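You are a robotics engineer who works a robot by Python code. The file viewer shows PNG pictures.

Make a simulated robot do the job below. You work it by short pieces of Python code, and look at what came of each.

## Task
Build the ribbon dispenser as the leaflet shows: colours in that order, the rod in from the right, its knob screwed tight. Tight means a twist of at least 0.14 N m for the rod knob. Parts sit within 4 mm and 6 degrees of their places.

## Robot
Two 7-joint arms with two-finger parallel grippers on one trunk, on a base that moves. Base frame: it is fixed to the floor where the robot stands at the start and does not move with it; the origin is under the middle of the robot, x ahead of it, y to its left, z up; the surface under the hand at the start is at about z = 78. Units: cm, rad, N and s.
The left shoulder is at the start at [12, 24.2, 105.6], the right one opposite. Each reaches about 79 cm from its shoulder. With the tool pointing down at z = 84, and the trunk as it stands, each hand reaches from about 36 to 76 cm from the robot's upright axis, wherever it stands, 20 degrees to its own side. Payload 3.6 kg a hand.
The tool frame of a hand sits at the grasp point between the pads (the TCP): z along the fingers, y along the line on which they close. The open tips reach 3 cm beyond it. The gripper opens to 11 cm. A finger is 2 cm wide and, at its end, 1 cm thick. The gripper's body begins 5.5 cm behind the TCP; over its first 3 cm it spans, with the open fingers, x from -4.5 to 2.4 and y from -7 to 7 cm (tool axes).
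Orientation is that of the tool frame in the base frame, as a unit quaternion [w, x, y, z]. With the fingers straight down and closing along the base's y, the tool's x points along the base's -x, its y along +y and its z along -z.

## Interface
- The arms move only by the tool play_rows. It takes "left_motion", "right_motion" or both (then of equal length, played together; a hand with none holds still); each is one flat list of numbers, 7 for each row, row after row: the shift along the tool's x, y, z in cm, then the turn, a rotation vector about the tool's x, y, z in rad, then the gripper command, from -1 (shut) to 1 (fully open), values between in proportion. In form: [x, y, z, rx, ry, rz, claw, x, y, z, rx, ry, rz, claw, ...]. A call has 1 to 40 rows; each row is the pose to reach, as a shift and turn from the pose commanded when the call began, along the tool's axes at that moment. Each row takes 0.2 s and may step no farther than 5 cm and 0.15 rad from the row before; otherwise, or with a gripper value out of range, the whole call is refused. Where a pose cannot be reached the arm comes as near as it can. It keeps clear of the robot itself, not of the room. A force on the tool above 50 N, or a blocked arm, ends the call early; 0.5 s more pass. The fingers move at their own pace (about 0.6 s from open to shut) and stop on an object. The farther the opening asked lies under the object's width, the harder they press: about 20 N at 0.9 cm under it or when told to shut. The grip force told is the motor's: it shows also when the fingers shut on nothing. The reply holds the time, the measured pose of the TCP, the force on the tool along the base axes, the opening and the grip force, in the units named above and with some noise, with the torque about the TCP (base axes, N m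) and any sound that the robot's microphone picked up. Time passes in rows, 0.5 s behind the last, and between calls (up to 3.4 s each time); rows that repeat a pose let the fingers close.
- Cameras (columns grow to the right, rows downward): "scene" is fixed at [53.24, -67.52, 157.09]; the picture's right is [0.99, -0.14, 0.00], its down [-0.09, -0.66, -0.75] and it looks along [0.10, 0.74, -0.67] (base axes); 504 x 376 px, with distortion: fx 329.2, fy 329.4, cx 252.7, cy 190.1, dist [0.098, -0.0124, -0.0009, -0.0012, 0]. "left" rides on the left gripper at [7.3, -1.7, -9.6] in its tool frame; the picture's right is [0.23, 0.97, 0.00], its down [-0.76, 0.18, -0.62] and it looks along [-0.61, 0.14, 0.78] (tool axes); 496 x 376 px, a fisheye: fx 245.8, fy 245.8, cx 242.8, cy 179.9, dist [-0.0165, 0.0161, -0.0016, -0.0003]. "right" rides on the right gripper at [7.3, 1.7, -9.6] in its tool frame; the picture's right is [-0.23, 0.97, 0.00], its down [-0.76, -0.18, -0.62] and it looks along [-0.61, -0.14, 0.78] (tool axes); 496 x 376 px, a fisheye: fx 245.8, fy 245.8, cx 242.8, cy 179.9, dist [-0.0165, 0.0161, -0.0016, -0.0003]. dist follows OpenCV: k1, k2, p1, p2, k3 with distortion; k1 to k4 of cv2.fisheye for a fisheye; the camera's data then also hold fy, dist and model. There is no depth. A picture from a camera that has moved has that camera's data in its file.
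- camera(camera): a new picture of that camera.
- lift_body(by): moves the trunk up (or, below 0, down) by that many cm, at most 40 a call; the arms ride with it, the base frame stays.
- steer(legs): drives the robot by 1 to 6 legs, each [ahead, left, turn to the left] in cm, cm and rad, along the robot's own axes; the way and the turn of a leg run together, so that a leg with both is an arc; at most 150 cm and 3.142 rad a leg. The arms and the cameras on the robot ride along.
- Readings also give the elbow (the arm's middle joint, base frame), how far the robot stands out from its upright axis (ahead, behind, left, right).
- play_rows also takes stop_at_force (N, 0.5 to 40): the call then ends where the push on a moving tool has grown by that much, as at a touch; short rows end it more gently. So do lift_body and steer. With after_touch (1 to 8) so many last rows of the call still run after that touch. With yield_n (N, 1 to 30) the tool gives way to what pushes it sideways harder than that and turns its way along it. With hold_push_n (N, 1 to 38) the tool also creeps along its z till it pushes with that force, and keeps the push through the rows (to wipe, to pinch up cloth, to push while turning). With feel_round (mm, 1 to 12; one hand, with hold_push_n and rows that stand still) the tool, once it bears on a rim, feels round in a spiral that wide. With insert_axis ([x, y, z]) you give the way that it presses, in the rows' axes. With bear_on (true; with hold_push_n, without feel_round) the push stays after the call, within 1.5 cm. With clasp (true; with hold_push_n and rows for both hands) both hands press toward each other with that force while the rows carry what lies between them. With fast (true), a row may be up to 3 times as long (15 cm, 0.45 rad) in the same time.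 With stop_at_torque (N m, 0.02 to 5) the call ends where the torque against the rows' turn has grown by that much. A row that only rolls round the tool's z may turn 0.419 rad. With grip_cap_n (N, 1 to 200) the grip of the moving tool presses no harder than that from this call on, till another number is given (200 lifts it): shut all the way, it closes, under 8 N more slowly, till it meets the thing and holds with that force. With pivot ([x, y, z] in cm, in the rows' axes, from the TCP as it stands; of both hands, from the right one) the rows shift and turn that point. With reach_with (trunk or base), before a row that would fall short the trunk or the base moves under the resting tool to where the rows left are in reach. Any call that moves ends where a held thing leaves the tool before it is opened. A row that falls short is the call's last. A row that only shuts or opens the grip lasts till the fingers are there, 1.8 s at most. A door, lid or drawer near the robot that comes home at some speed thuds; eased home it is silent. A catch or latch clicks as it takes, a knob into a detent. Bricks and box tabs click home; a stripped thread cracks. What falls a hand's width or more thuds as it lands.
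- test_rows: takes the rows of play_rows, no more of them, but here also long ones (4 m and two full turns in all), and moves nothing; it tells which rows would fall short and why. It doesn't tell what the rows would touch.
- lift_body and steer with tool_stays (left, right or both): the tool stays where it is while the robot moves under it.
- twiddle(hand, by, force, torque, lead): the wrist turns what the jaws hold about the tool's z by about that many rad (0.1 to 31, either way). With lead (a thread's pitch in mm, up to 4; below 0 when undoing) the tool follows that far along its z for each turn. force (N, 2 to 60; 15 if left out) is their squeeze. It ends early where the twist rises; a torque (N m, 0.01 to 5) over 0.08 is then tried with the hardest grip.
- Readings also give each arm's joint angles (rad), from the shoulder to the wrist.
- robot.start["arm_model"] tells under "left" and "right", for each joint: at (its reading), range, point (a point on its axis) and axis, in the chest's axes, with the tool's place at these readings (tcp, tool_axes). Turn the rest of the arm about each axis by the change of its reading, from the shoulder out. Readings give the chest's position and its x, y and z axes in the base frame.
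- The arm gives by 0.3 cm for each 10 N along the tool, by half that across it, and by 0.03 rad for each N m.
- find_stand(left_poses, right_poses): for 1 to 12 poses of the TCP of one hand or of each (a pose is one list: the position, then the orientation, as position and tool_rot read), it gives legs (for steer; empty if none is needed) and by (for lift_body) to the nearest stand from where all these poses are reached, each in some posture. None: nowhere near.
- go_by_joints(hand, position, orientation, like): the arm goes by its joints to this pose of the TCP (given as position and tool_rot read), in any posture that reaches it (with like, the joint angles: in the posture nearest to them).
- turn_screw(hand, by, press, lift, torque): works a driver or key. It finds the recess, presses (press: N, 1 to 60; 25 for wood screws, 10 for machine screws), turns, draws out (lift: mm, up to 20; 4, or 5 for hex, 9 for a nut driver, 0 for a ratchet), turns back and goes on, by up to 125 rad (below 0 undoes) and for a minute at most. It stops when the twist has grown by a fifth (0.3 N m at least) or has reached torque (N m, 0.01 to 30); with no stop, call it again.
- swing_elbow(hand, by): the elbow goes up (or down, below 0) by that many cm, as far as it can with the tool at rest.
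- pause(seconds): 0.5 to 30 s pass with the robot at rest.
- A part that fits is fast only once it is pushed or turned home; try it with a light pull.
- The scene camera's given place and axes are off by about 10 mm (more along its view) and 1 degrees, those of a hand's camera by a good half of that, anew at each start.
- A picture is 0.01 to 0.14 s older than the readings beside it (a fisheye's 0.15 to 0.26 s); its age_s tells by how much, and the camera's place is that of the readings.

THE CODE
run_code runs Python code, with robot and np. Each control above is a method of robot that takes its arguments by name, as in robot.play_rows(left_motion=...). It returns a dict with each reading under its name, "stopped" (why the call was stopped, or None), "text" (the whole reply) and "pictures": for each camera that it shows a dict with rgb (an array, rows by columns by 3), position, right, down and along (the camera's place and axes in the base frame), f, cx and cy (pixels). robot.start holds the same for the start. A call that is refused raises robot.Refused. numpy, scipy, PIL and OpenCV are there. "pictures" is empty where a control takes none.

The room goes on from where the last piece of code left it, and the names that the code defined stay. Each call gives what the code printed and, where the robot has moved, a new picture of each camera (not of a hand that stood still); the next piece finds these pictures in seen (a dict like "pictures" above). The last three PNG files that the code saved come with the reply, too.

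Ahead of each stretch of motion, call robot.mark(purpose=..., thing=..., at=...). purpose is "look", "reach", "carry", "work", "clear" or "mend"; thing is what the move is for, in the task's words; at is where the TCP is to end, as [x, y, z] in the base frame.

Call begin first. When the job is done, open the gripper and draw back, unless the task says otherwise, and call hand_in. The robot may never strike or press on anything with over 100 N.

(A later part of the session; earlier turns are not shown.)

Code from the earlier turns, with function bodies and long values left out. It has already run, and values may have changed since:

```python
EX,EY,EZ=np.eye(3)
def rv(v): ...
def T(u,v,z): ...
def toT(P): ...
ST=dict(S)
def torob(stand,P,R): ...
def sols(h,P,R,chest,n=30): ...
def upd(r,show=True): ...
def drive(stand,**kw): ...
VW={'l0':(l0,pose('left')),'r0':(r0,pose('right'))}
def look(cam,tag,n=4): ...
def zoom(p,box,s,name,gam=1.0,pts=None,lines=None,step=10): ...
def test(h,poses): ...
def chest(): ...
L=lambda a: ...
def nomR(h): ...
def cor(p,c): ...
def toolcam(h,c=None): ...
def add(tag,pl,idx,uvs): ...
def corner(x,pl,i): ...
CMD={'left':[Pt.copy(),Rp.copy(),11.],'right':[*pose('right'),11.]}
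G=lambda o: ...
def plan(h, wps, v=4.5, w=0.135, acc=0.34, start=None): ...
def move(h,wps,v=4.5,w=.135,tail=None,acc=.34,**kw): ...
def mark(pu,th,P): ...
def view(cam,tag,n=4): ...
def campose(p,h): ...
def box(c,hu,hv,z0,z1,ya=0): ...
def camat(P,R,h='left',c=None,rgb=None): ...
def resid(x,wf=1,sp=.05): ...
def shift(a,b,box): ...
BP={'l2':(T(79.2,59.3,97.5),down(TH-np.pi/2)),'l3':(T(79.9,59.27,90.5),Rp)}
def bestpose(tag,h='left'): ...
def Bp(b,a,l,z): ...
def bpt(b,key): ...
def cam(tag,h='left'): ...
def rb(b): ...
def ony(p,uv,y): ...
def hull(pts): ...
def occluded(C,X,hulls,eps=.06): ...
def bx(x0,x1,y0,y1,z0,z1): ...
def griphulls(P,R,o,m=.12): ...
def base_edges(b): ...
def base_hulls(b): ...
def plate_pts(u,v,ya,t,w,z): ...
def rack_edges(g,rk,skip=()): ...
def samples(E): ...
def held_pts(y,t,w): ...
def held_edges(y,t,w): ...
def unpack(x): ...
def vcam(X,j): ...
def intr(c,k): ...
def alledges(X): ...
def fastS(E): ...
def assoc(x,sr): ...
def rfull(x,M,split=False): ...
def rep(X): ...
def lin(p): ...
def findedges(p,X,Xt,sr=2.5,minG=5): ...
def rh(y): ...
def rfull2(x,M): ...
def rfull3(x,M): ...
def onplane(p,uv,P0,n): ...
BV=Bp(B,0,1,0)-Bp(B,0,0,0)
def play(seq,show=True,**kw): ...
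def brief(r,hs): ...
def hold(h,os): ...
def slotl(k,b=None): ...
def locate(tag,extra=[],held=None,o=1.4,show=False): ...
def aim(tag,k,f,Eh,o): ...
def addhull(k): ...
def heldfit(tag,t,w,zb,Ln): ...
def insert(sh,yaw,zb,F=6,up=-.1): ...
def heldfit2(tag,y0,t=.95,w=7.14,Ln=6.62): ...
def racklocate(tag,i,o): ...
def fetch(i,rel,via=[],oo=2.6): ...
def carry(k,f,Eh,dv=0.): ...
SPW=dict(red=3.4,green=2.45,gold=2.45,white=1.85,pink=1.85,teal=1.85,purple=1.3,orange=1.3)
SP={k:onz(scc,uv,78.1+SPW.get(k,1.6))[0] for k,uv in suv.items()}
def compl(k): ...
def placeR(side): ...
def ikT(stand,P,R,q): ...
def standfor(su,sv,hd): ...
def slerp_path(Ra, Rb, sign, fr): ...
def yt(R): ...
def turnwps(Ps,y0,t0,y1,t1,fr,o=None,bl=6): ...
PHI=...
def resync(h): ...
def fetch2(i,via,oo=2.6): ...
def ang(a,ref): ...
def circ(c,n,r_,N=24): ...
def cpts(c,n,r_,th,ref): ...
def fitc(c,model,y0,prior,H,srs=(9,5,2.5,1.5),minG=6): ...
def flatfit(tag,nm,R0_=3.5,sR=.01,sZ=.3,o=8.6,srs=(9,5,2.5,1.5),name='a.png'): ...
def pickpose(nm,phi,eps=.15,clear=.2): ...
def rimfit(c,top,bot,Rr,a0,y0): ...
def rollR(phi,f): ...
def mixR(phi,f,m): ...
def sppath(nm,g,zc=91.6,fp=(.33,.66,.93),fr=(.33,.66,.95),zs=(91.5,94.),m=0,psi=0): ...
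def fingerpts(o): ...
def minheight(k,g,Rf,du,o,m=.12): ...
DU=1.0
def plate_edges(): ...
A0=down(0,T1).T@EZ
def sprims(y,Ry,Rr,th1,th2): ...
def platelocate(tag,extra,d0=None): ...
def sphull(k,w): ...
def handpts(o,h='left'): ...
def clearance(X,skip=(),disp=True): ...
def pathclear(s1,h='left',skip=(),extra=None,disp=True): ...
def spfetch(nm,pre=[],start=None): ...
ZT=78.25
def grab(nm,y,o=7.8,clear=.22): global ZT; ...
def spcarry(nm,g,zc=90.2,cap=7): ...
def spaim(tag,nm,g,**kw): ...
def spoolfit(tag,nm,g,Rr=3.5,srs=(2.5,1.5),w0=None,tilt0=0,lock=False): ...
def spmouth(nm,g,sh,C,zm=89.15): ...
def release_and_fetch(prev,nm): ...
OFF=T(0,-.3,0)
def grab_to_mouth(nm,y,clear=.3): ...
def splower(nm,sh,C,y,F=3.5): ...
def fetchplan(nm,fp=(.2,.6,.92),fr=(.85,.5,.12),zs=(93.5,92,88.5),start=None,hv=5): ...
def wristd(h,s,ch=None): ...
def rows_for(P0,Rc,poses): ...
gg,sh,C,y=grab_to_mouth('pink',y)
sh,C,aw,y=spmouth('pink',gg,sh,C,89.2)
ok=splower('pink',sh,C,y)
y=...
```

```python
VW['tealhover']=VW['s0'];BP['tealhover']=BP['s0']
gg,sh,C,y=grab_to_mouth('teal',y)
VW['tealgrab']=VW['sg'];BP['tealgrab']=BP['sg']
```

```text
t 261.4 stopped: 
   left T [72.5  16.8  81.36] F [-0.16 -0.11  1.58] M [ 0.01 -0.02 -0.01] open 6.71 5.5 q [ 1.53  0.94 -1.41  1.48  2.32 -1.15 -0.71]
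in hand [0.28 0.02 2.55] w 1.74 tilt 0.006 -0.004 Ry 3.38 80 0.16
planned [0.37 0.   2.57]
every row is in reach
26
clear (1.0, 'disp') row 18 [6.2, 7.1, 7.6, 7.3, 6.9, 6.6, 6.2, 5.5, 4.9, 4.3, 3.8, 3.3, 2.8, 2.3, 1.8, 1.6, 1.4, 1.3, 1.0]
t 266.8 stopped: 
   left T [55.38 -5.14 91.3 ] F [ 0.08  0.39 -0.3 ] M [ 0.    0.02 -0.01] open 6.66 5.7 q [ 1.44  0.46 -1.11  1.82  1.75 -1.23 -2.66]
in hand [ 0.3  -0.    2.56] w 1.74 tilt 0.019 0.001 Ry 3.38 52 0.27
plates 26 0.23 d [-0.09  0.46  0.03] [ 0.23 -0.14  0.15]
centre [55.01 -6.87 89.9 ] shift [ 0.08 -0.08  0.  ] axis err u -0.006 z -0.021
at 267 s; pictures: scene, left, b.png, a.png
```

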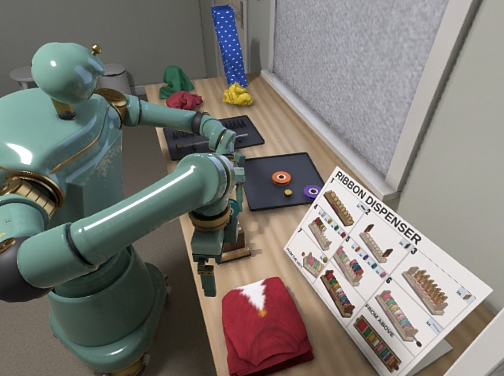

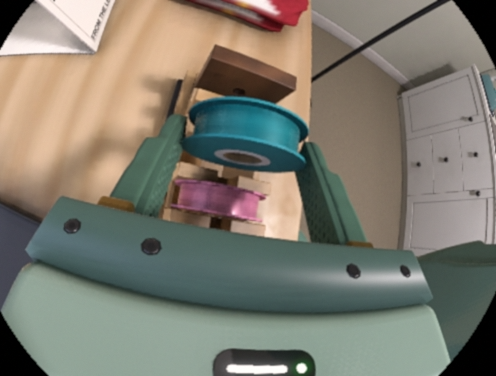

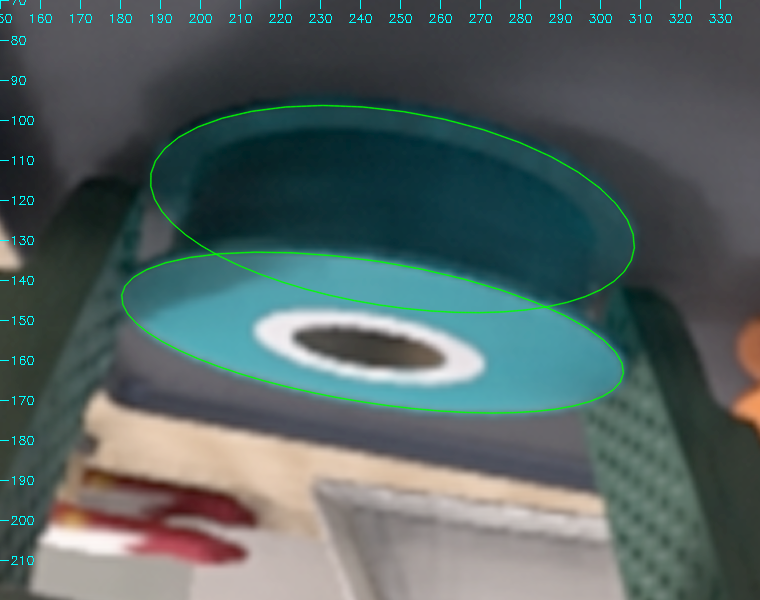

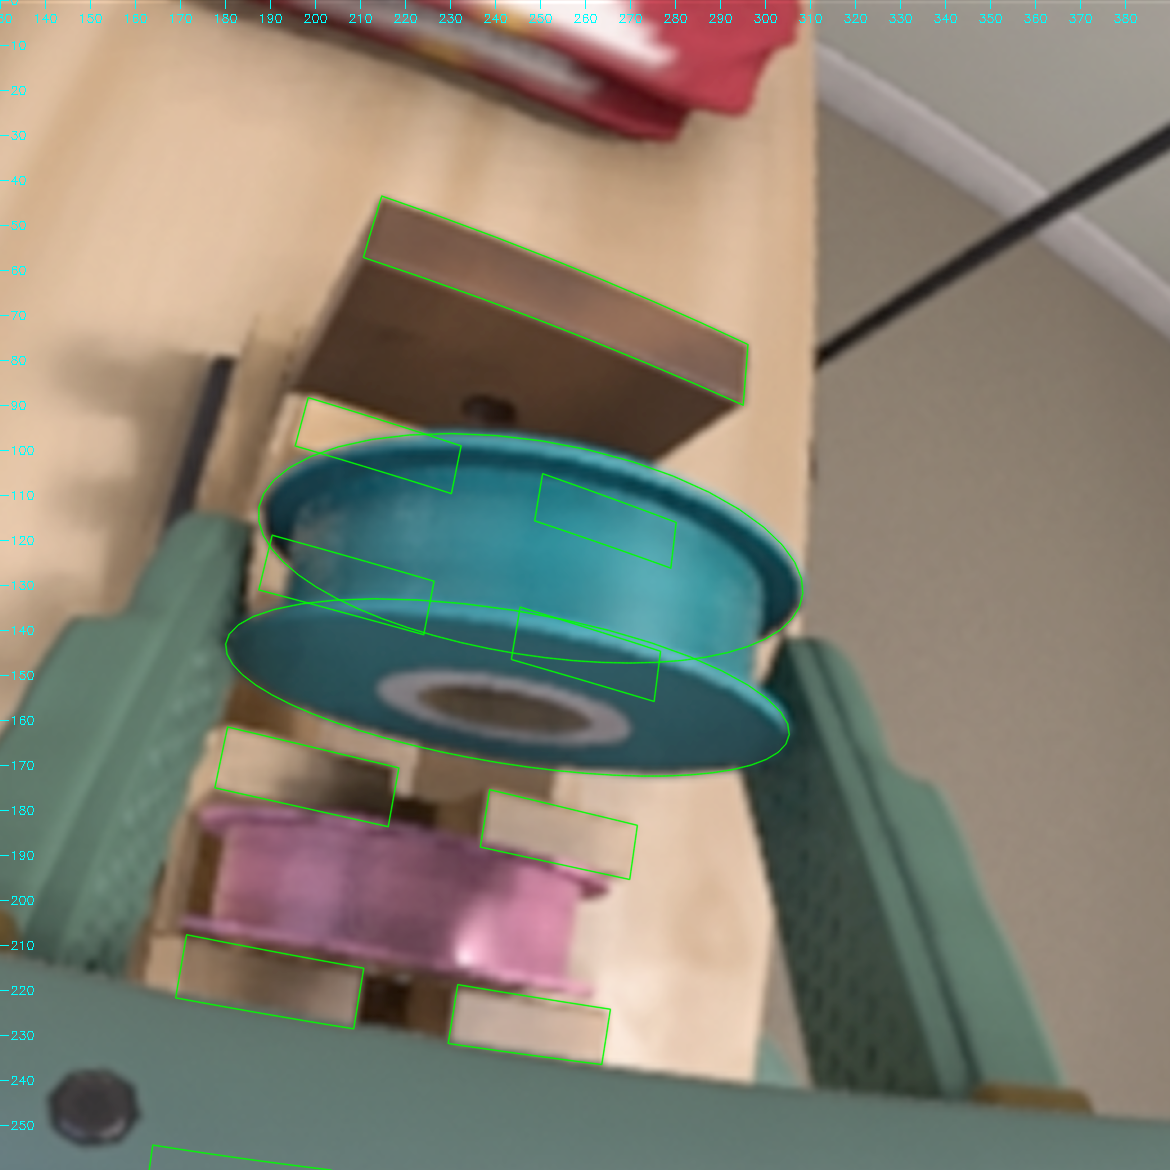

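```python
sh,C,aw,y=spmouth('teal',gg,sh,C,89.2)
assert np.linalg.norm(sh)<.45
ok=splower('teal',sh,C,y);print(ok)
if ok: y=release_and_fetch('teal','purple')
```

```text
t 267.9 stopped: 
   left T [55.68 -5.28 90.56] F [-0.29  0.06 -0.4 ] M [ 0.    0.01 -0.03] open 6.66 5.6 q [ 1.42  0.46 -1.11  1.81  1.74 -1.23 -2.67]
in hand [ 0.3  -0.    2.56] w 1.74 tilt 0.019 0.003 Ry 3.38 52 0.3
plates 28 0.33 d [-0.04  0.41  0.06] [ 0.12 -0.22 -0.36]
centre [55.19 -7.02 89.26] shift [-0.1   0.06  0.  ] axis err u -0.006 z -0.021
centre to 85.58
every row is in reach
t 270.3 stopped: 
   left T [55.4  -5.15 87.07] F [-1.37 -0.74  1.8 ] M [0.04 0.07 0.03] open 6.68 6.3 q [ 1.34  0.46 -1.12  1.8   1.68 -1.18 -2.73]
centre at 85.69 [47.77, 47.52, 92.52]
True
t 271.9 stopped: 
   left T [55.43 -5.18 91.34] F [-0.08  0.12 -0.7 ] M [-0.03 -0.01  0.02] open 8.43 0.0 q [ 1.44  0.46 -1.1   1.82  1.75 -1.24 -2.66]
every row is in reach
29
clear (1.4, 'disp') row 0 [1.4, 2.5, 3.8, 4.4, 4.9, 5.8, 7.0, 8.1, 8.6, 8.4, 8.2, 8.1, 7.8, 7.6, 7.3, 6.9, 6.6, 6.2, 6.0, 5.9, 5.9, 6.0, 6.1, 6.0, 5.7, 5.3, 5.1, 5.0, 5.0]
clear (0.0, 'table') row 0 [0.0]
t 278.0 stopped: 
   left T [88.53  3.06 86.39] F [ 0.08 -0.12  0.4 ] M [-0.01 -0.02  0.01] open 8.43 0.1 q [ 1.6   0.3  -1.18  0.87  1.2  -1.13  0.75]
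purple centre [89.73  2.69 78.29] w 1.13 R 3.500 83 0.14
at 278 s; pictures: scene, left, b.png, c.png, a.png
```

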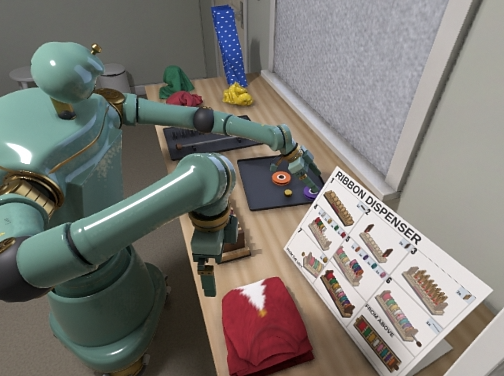

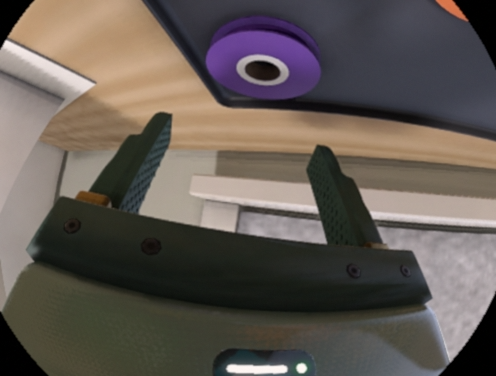

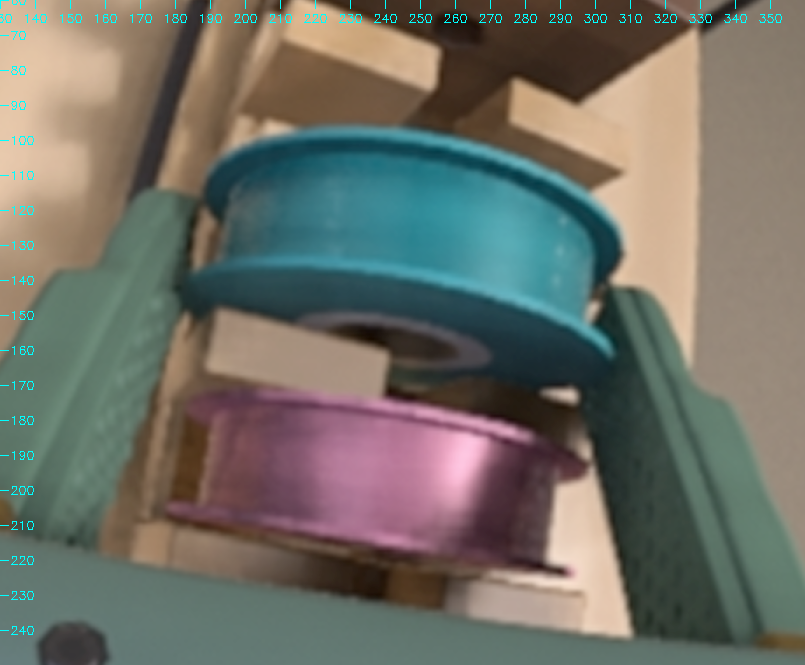

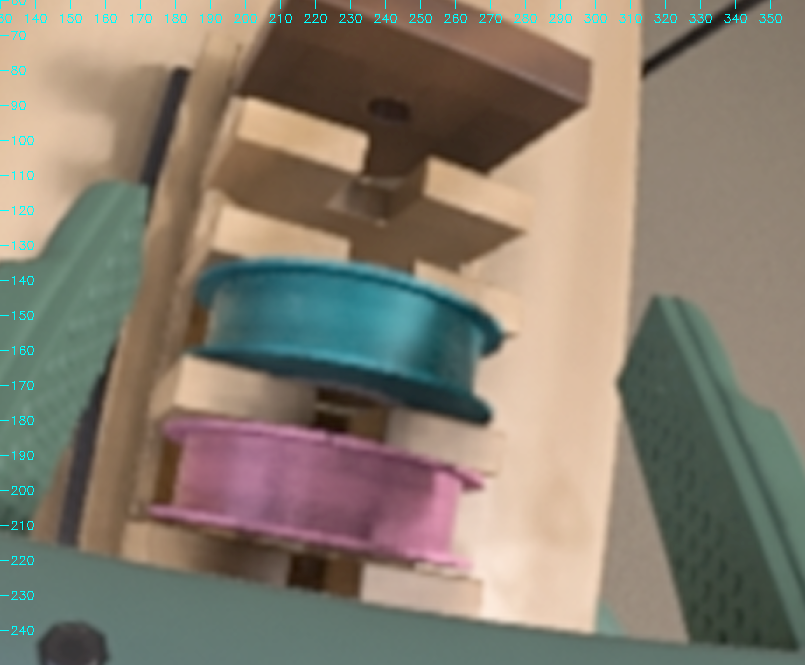

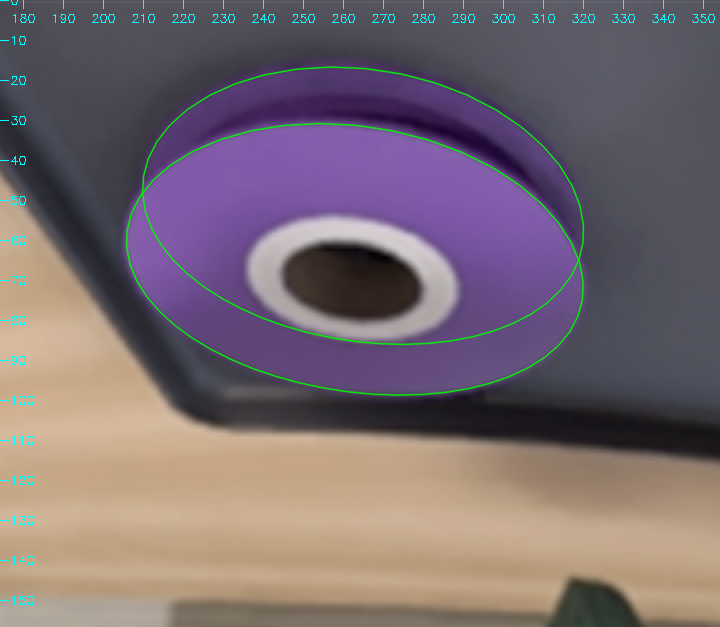

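```python
c=cam('s0');SPo=SP['purple'].copy();ZTo=ZT
SP['purple']=y[:3]+y[3]*EZ;ZT=y[2]-.14;SPW['purple']=y[3]+.14
Pk,Rk,g=pickpose('purple',PHI['purple'],.15,.3)
ls=[]
for sg in(-1,1):
    q=np.array([(x,sg*yy,3) for x,yy in[(-.96,3.9),(-.96,4.9),(.96,4.9),(.96,3.9),(-.96,3.9)]]);W=Pk+q@Rk.T;print(toT(W)[:4]);ls.append(W)
    W2=W.copy();W2[:,2]=ZT;ls.append(W2)
zoom(c,(170,0,360,130),5,'a.png',.7,lines=ls)
```

```text
[[88.76 -1.3  79.73]
 [88.23 -2.15 79.73]
 [87.02 -1.4  78.45]
 [87.55 -0.55 78.45]]
[[92.87  5.33 79.73]
 [93.4   6.18 79.73]
 [92.19  6.93 78.45]
 [91.66  6.08 78.45]]
at 278 s; pictures: a.png
```

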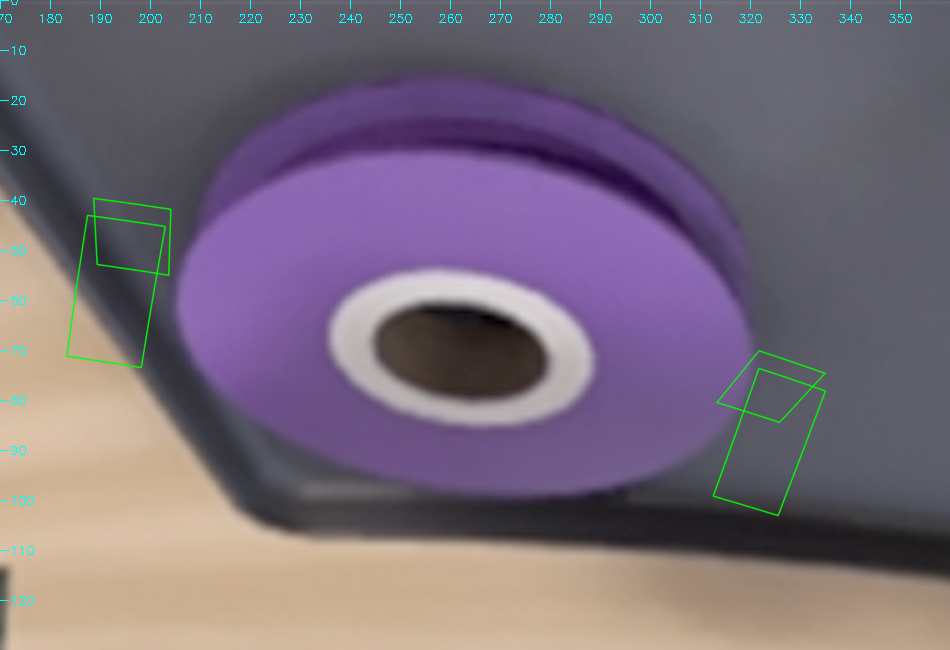

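```python
y=grab('purple',y,o=7.6,clear=.25);gg=y[:3].copy()
spcarry('purple',gg,zc=89.9);sh,C,aw,y=spaim('sh','purple',gg,lock=True)
```

```text
t 280.9 stopped: 
   left T [88.39  3.01 81.88] F [-1.88 -4.26 13.  ] M [-0.64  0.14 -0.05] open 6.81 5.4 q [ 1.53  0.28 -1.18  0.82  1.14 -1.01  0.7 ]
in hand [0.46 0.04 2.69] w 1.07 tilt 0.100 -0.011 Ry 3.44 43 0.43
planned [0.54 0.   2.76]
every row is in reach
32
clear (0.8, 'disp') row 24 [6.0, 6.2, 6.4, 6.8, 7.1, 7.5, 7.8, 8.0, 8.4, 8.9, 9.3, 9.5, 9.8, 10.0, 9.9, 9.6, 9.1, 7.8, 6.4, 5.1, 3.9, 3.0, 2.3, 1.7, 0.8]
t 287.4 stopped: 
   left T [55.29 -7.73 91.23] F [-0.73 -0.06 -0.2 ] M [0.01 0.01 0.  ] open 6.72 6.0 q [ 1.45  0.37 -1.11  1.74  1.73 -1.25 -2.65]
in hand [0.39 0.09 2.64] w 1.13 tilt -0.006 -0.018 Ry 3.47 28 0.65
plates 18 0.47 d [-0.16  0.48  0.15] [-0.17  0.    0.83]
centre [54.83 -9.61 90.03] shift [ 0.24 -0.24  0.  ] axis err u -0.009 z 0.010
at 287 s; pictures: scene, left, b.png, a.png
```

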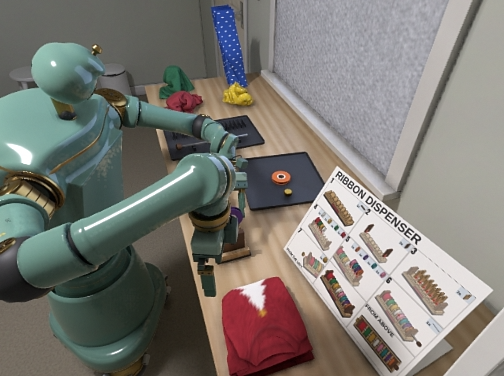

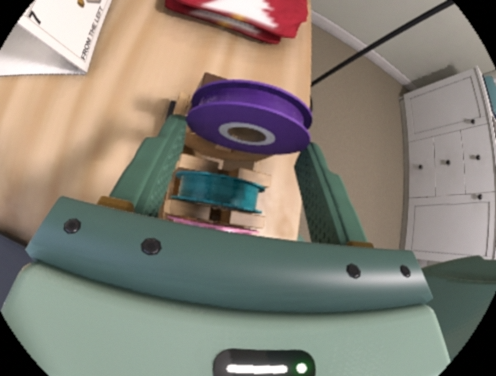

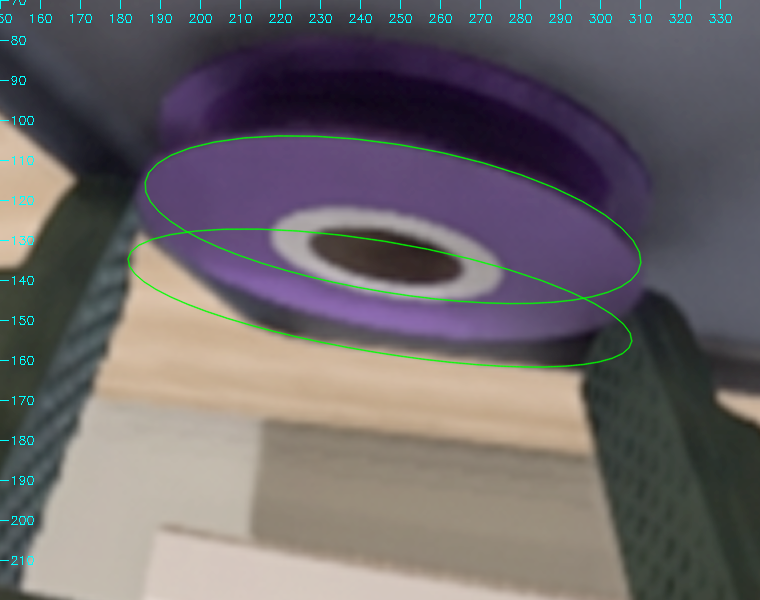

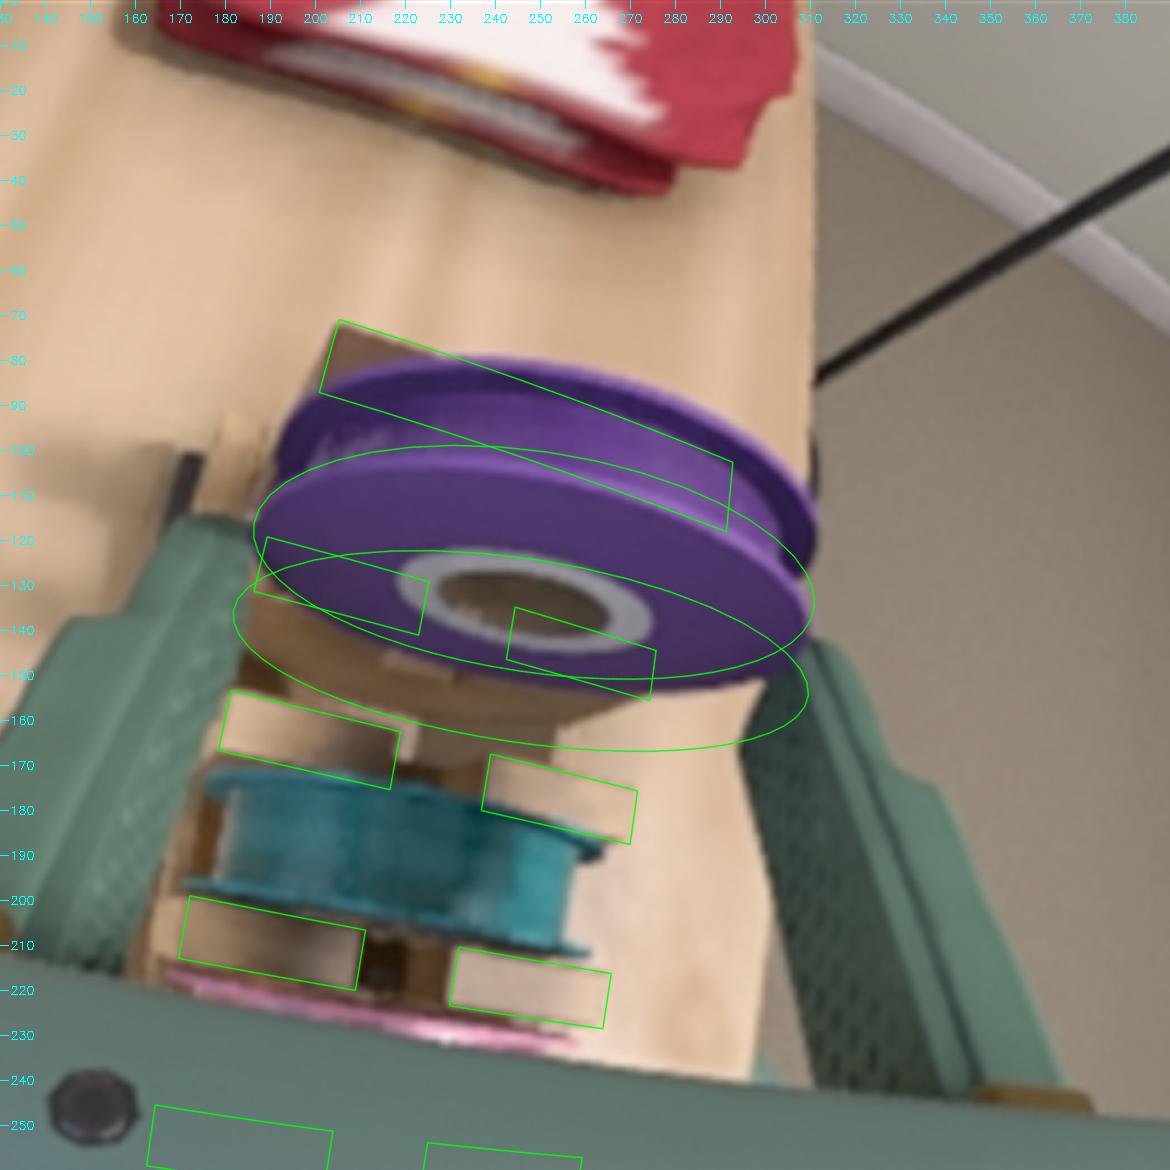

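```python
print(A0)
g0=np.array([.54,0,2.76])-.95*A0
y1,a,rims=spoolfit('sg','purple',g0,3.5,w0=1.13)
c=toolcam('left');c['rgb']=VW['sg'][0]['rgb'];zoom(c,(150,60,340,200),4,'b.png',.7,lines=rims)
gg=y1[:3].copy()
sh,C,aw,y=spaim('sh','purple',gg,lock=True)
print([round(compl(k),2) for k in range(8)],[round(slotl(k),2) for k in range(9)])
```

```text
[-0.67  0.   -0.74]
in hand [1.21 0.02 2.96] w 1.14 tilt 0.012 0.009 Ry 3.39 34 0.28
in hand [1.16 0.01 2.94] w 1.13 tilt 0.021 0.036 Ry 3.36 60 0.14
plates 16 0.5 d [-0.22  0.46  0.02] [-0.03  0.33  2.08]
centre [ 54.92 -10.37  90.24] shift [0.14 0.52 0.  ] axis err u 0.018 z -0.025
[np.float64(11.17), np.float64(6.93), np.float64(3.15), np.float64(-0.34), np.float64(-3.52), np.float64(-6.71), np.float64(-9.61), np.float64(-12.21)] [np.float64(13.75), np.float64(8.82), np.float64(5.04), np.float64(1.26), np.float64(-1.93), np.float64(-5.12), np.float64(-8.31), np.float64(-10.9), np.float64(-13.75)]
at 287 s; pictures: b.png, a.png
```

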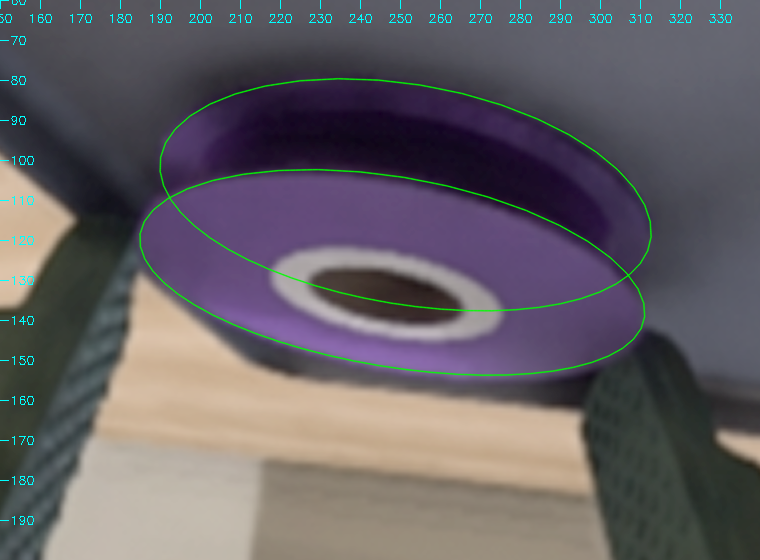

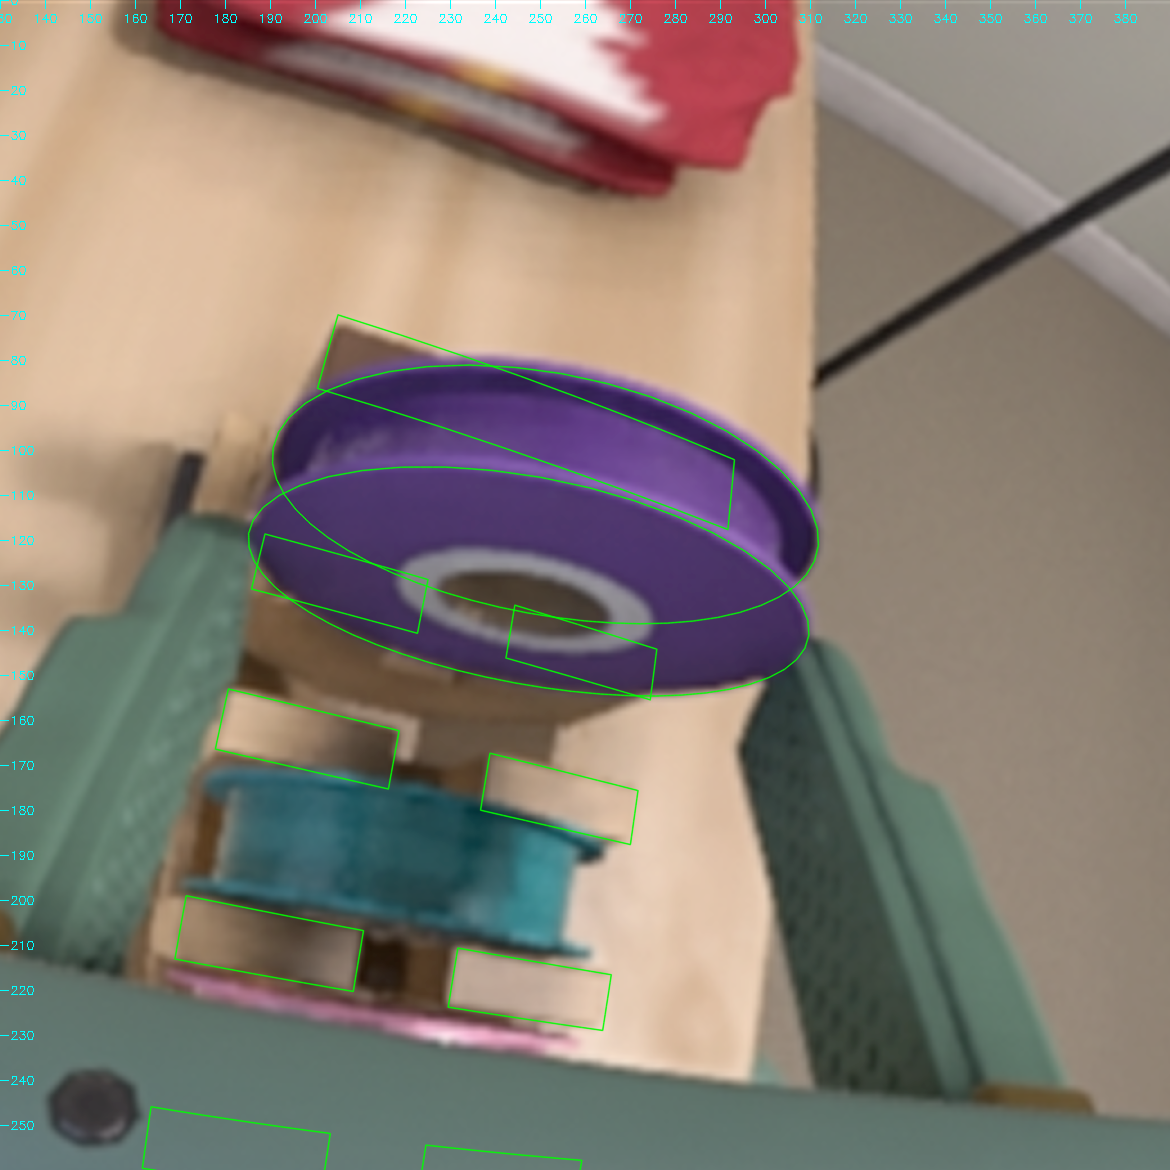

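```python
def spmouth2(nm,g,sh,C,aw,y,zm=89.15):
    P,R,_=CMD['left'];w=np.cross(aw,BV*np.sign(aw@BV));R1=rv(w)@R;P1=P+R@y[:3]-R1@y[:3]+sh+(zm-C[2])*EZ
    play({'left':[(P+f*(P1-P),rv(w*f)@R,0) for f in(.35,.8,1,1)]});look('left','sh');BP['sh']=tuple(CMD['left'][:2])
    return spaim('sh',nm,g,lock=True)
sh,C,aw,y=spmouth2('purple',gg,sh,C,aw,y,89.2)
```

```text
t 288.4 stopped: 
   left T [55.52 -7.24 90.26] F [0.29 0.45 0.3 ] M [-0.03 -0.04 -0.01] open 6.72 5.6 q [ 1.44  0.39 -1.12  1.75  1.71 -1.25 -2.63]
in hand [1.16 0.01 2.94] w 1.14 tilt 0.021 0.035 Ry 3.37 57 0.23
plates 27 0.7 d [-0.04  0.52  0.09] [-0.08 -0.3  -3.3 ]
centre [55.23 -9.81 89.28] shift [-0.16 -0.04  0.  ] axis err u 0.006 z -0.005
at 288 s; pictures: scene, left, a.png
```

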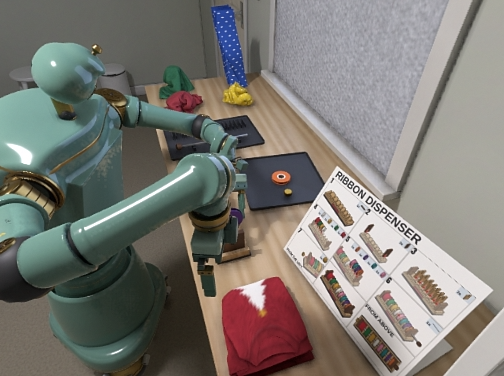

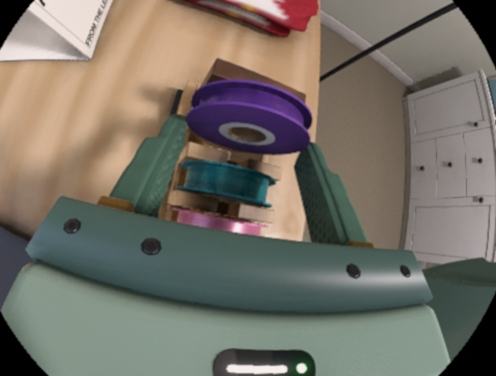

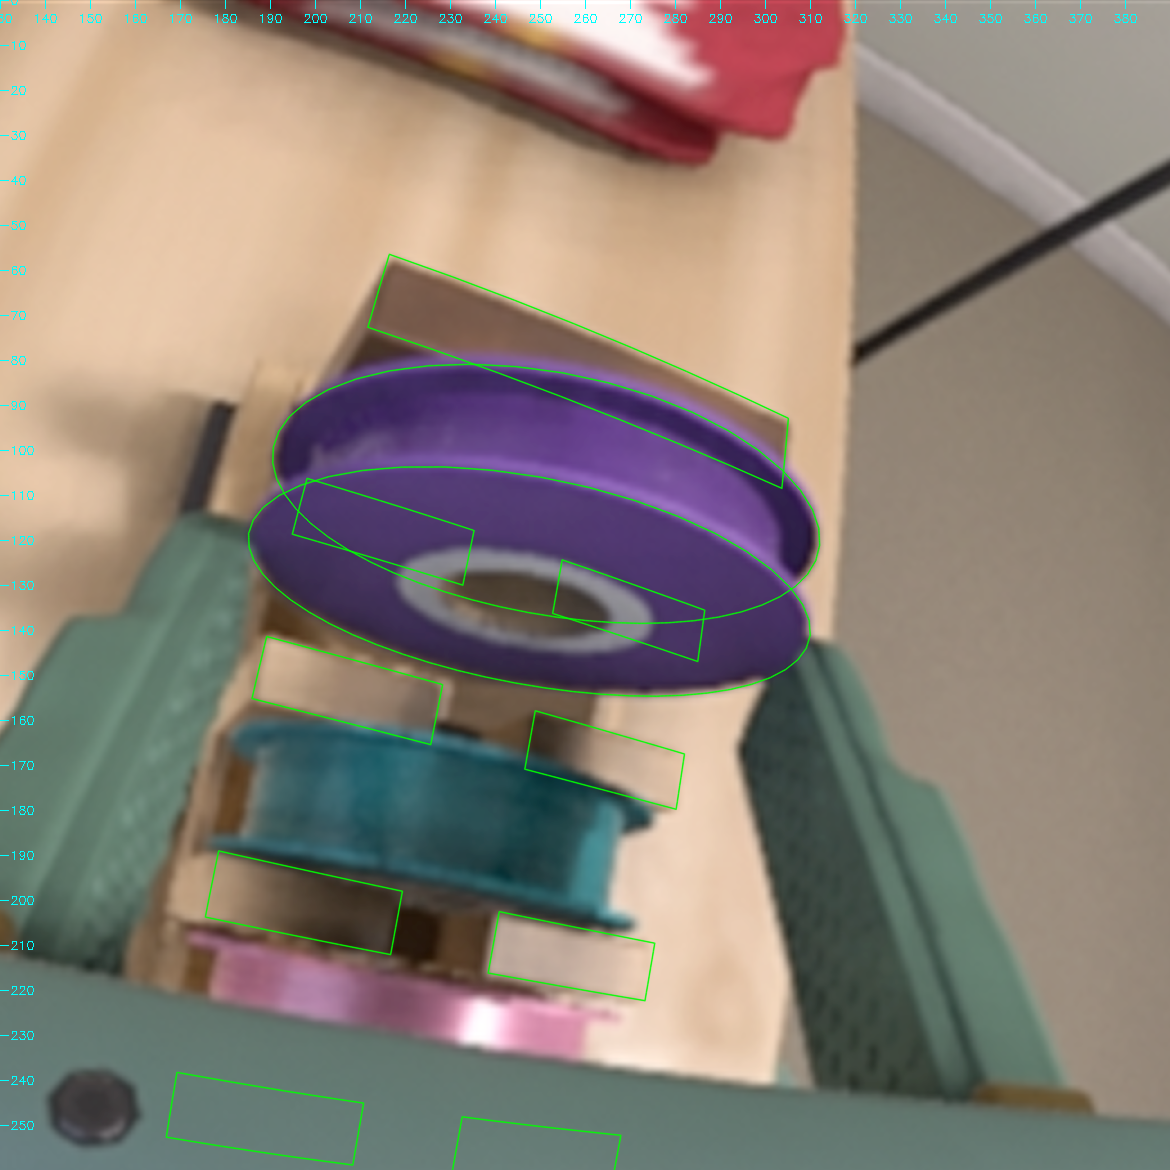

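```python
print(minheight(6,y[:3],CMD['left'][1],DU,6.5))
ok=splower('purple',sh,C,y);print(ok)
```

```text
(np.float64(86.24649521154898), 84.95)
centre to 86.33
every row is in reach
t 290.8 stopped: stopped in row 9 (left hand): the force on the tool changed by as much as was asked; the commanded pose now li
   left T [55.38 -7.42 87.75] F [-0.08  0.12 -0.2 ] M [0.   0.05 0.01] open 6.73 5.6 q [ 1.39  0.38 -1.13  1.74  1.67 -1.22 -2.68]
centre at 86.69 [48.61, 45.01, 93.31]
True
at 291 s; pictures: scene, left, b.png
```

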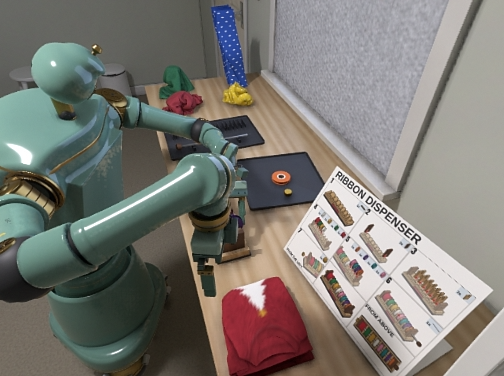

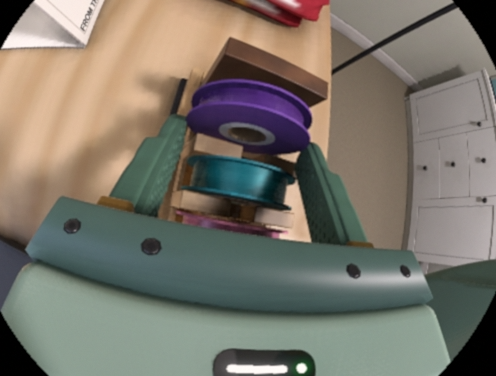

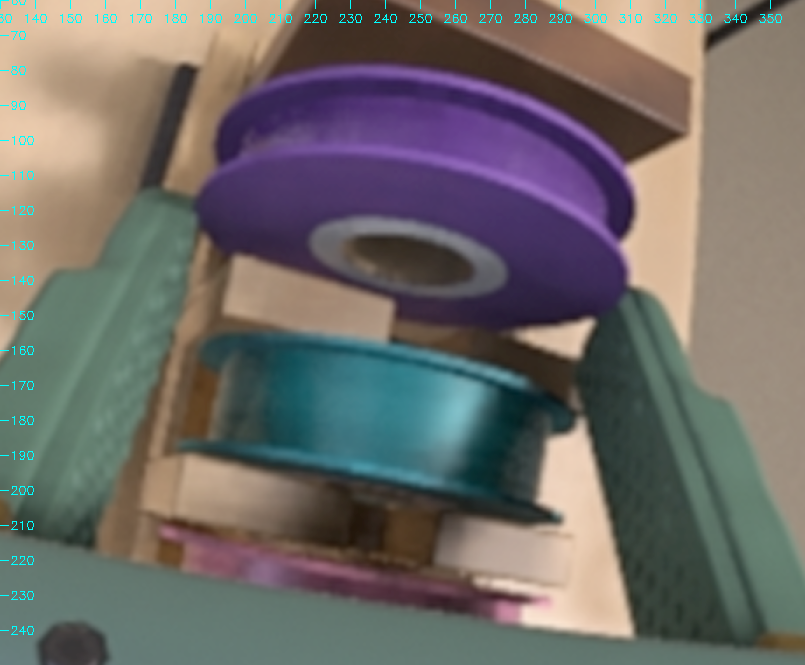

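```python
y=release_and_fetch('purple','orange')
VW['orhover']=VW['s0'];BP['orhover']=BP['s0']
```

```text
t 292.7 stopped: 
   left T [55.56 -7.39 92.24] F [-0.04 -0.2  -0.2 ] M [ 0.   -0.04 -0.03] open 8.39 0.0 q [ 1.48  0.38 -1.11  1.75  1.75 -1.28 -2.61]
every row is in reach
25
clear (1.5, 'disp') row 0 [1.5, 2.4, 3.6, 4.8, 5.4, 5.8, 6.6, 7.7, 8.3, 8.1, 7.8, 7.5, 7.2, 7.0, 6.7, 6.5, 6.4, 6.3, 6.2, 6.1, 5.8, 5.4, 5.2, 5.0, 5.0]
clear (0.0, 'table') row 0 [0.0]
t 298.1 stopped: 
   left T [81.18 15.61 86.23] F [-0.67 -0.27  0.8 ] M [-0.01 -0.01  0.01] open 8.39 0.1 q [ 1.6   0.86 -1.32  1.36  2.   -1.07 -0.19]
orange centre [81.96 14.2  78.32] w 1.15 R 3.500 87 0.15
at 298 s; pictures: scene, left, c.png, a.png
```

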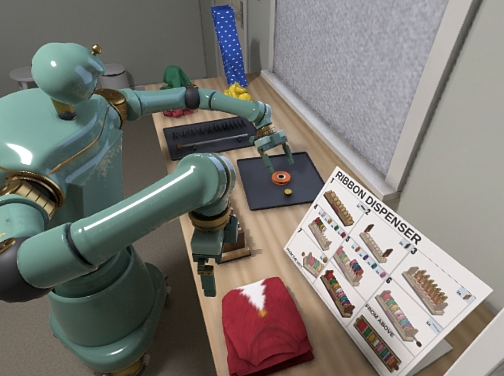

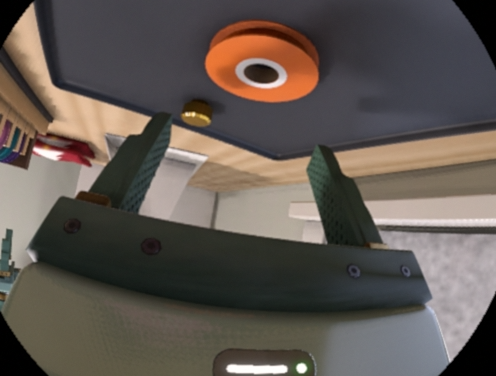

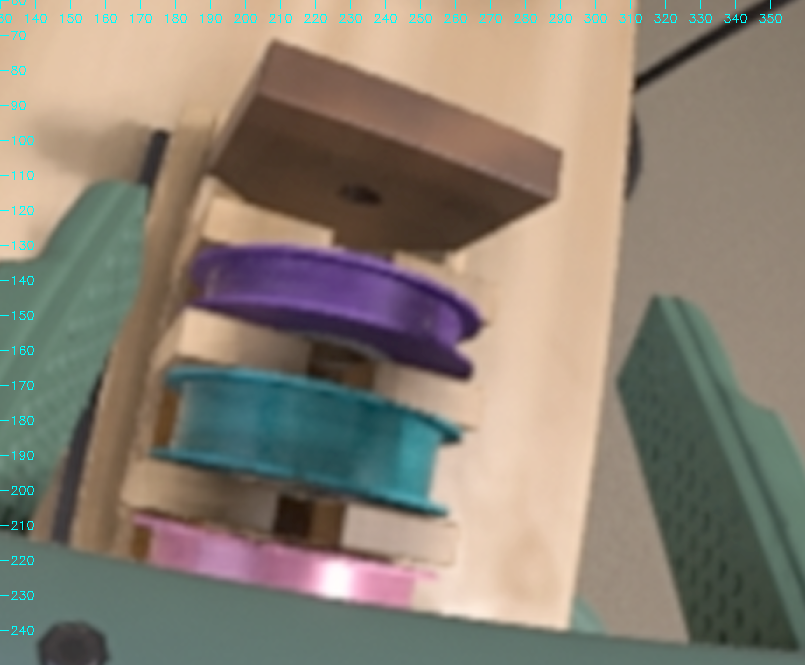

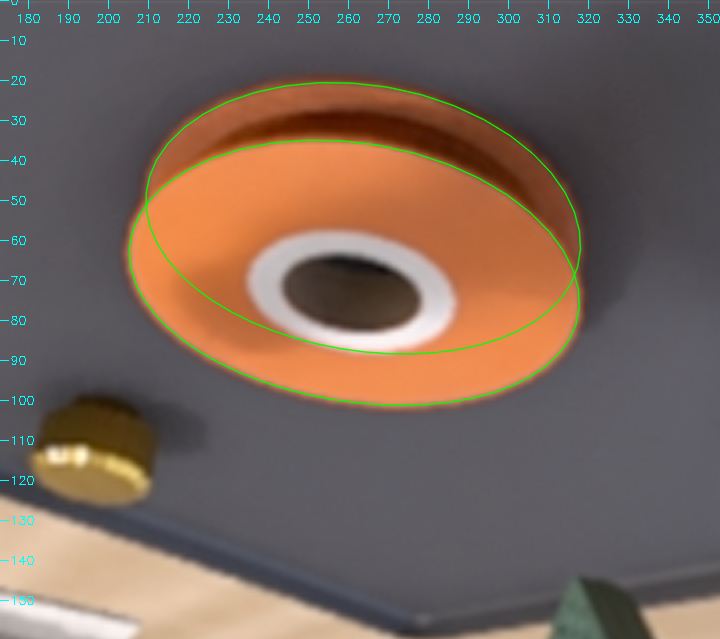

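```python
y=grab('orange',y,clear=.28);gg=y[:3].copy();VW['orgrab']=VW['sg'];BP['orgrab']=BP['sg']
assert abs(y[4])<.04 and abs(ST['left_force'][2])<5
OFF0=OFF.copy();OFF=T(0,.1,0)
spcarry('orange',gg,zc=89.9);OFF=OFF0
sh,C,aw,y=spaim('sh','orange',gg,lock=True)
```

```text
t 301.1 stopped: 
   left T [81.59 15.67 81.34] F [0.72 0.02 1.22] M [-0.01  0.03  0.01] open 6.73 5.9 q [ 1.5   0.82 -1.3   1.29  1.97 -0.99 -0.3 ]
in hand [0.57 0.02 2.75] w 1.15 tilt 0.004 -0.000 Ry 3.40 85 0.15
planned [0.56 0.   2.78]
Traceback (most recent call last):
  File "code112", line 2, in <module>
    assert abs(y[4])<.04 and abs(ST['left_force'][2])<5
                                 ~~^^^^^^^^^^^^^^
KeyError: 'left_force'
at 301 s; pictures: scene, left, b.png
```

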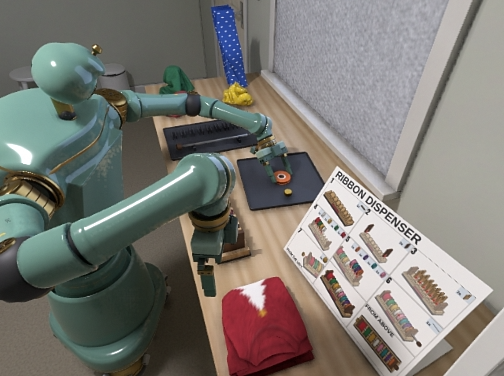

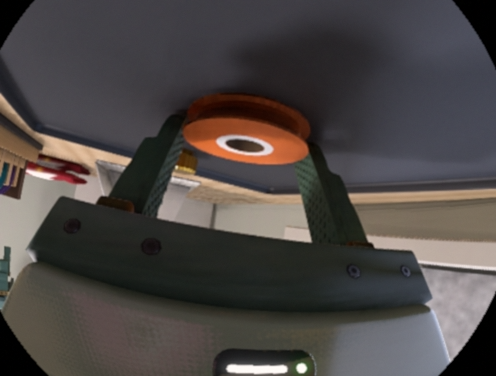

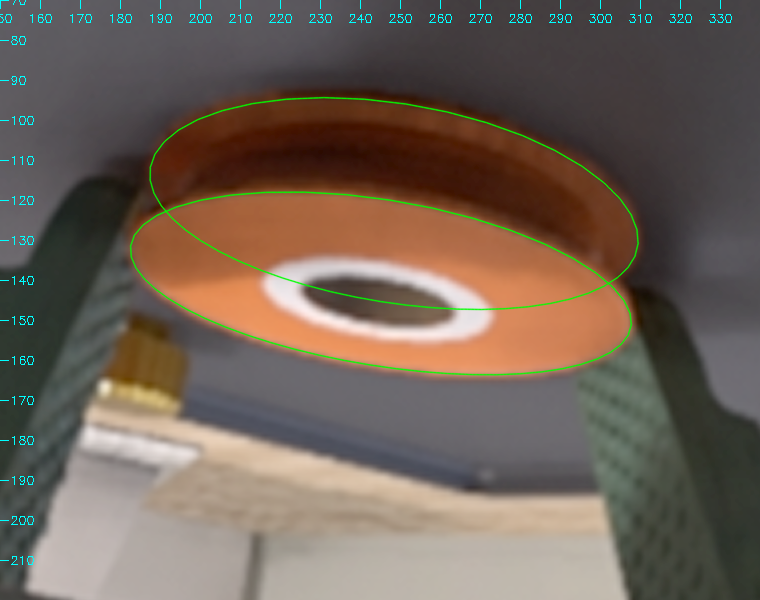

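```python
print([k for k in ST if 'left' in k])
OFF0=OFF.copy();OFF=T(0,.1,0)
spcarry('orange',gg,zc=89.9);OFF=OFF0
sh,C,aw,y=spaim('sh','orange',gg,lock=True)
```

```text
['left_position', 'left_tool_rot', 'left_ft_force', 'left_torque', 'left_opening', 'left_gripper_force', 'left_joint angles', 'left_elbow', 'trunk travel left (down, up)', "left joints allow a turn about the tool's z of", 'left_mean force', 'stopped in row 10 (left hand)', 'stopped in row 13 (left hand)', 'stopped in row 14 (left hand)', 'stopped in row 6 (left hand)', 'stopped in row 12 (left hand)', 'stopped in row 5 (left hand)', 'stopped in row 9 (left hand)', 'stopped in row 11 (left hand)']
every row is in reach
28
clear (1.0, 'disp') row 20 [5.8, 6.2, 6.7, 7.4, 8.1, 8.5, 8.7, 9.0, 9.2, 9.5, 9.4, 8.5, 7.4, 6.3, 5.2, 4.1, 3.2, 2.4, 1.8, 1.4, 1.0]
t 306.8 stopped: 
   left T [ 55.51 -10.01  91.25] F [ 0.16 -0.75 -0.2 ] M [-0.02  0.   -0.04] open 6.68 6.1 q [ 1.45  0.3  -1.1   1.66  1.71 -1.26 -2.68]
in hand [0.57 0.   2.75] w 1.15 tilt 0.001 -0.001 Ry 3.40 52 0.26
plates 32 0.51 d [0.02 0.37 0.5 ] [-0.28  0.06 -0.38]
centre [ 55.1  -12.07  90.36] shift [-0.05 -0.38  0.  ] axis err u 0.003 z 0.002
at 307 s; pictures: scene, left, a.png
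```

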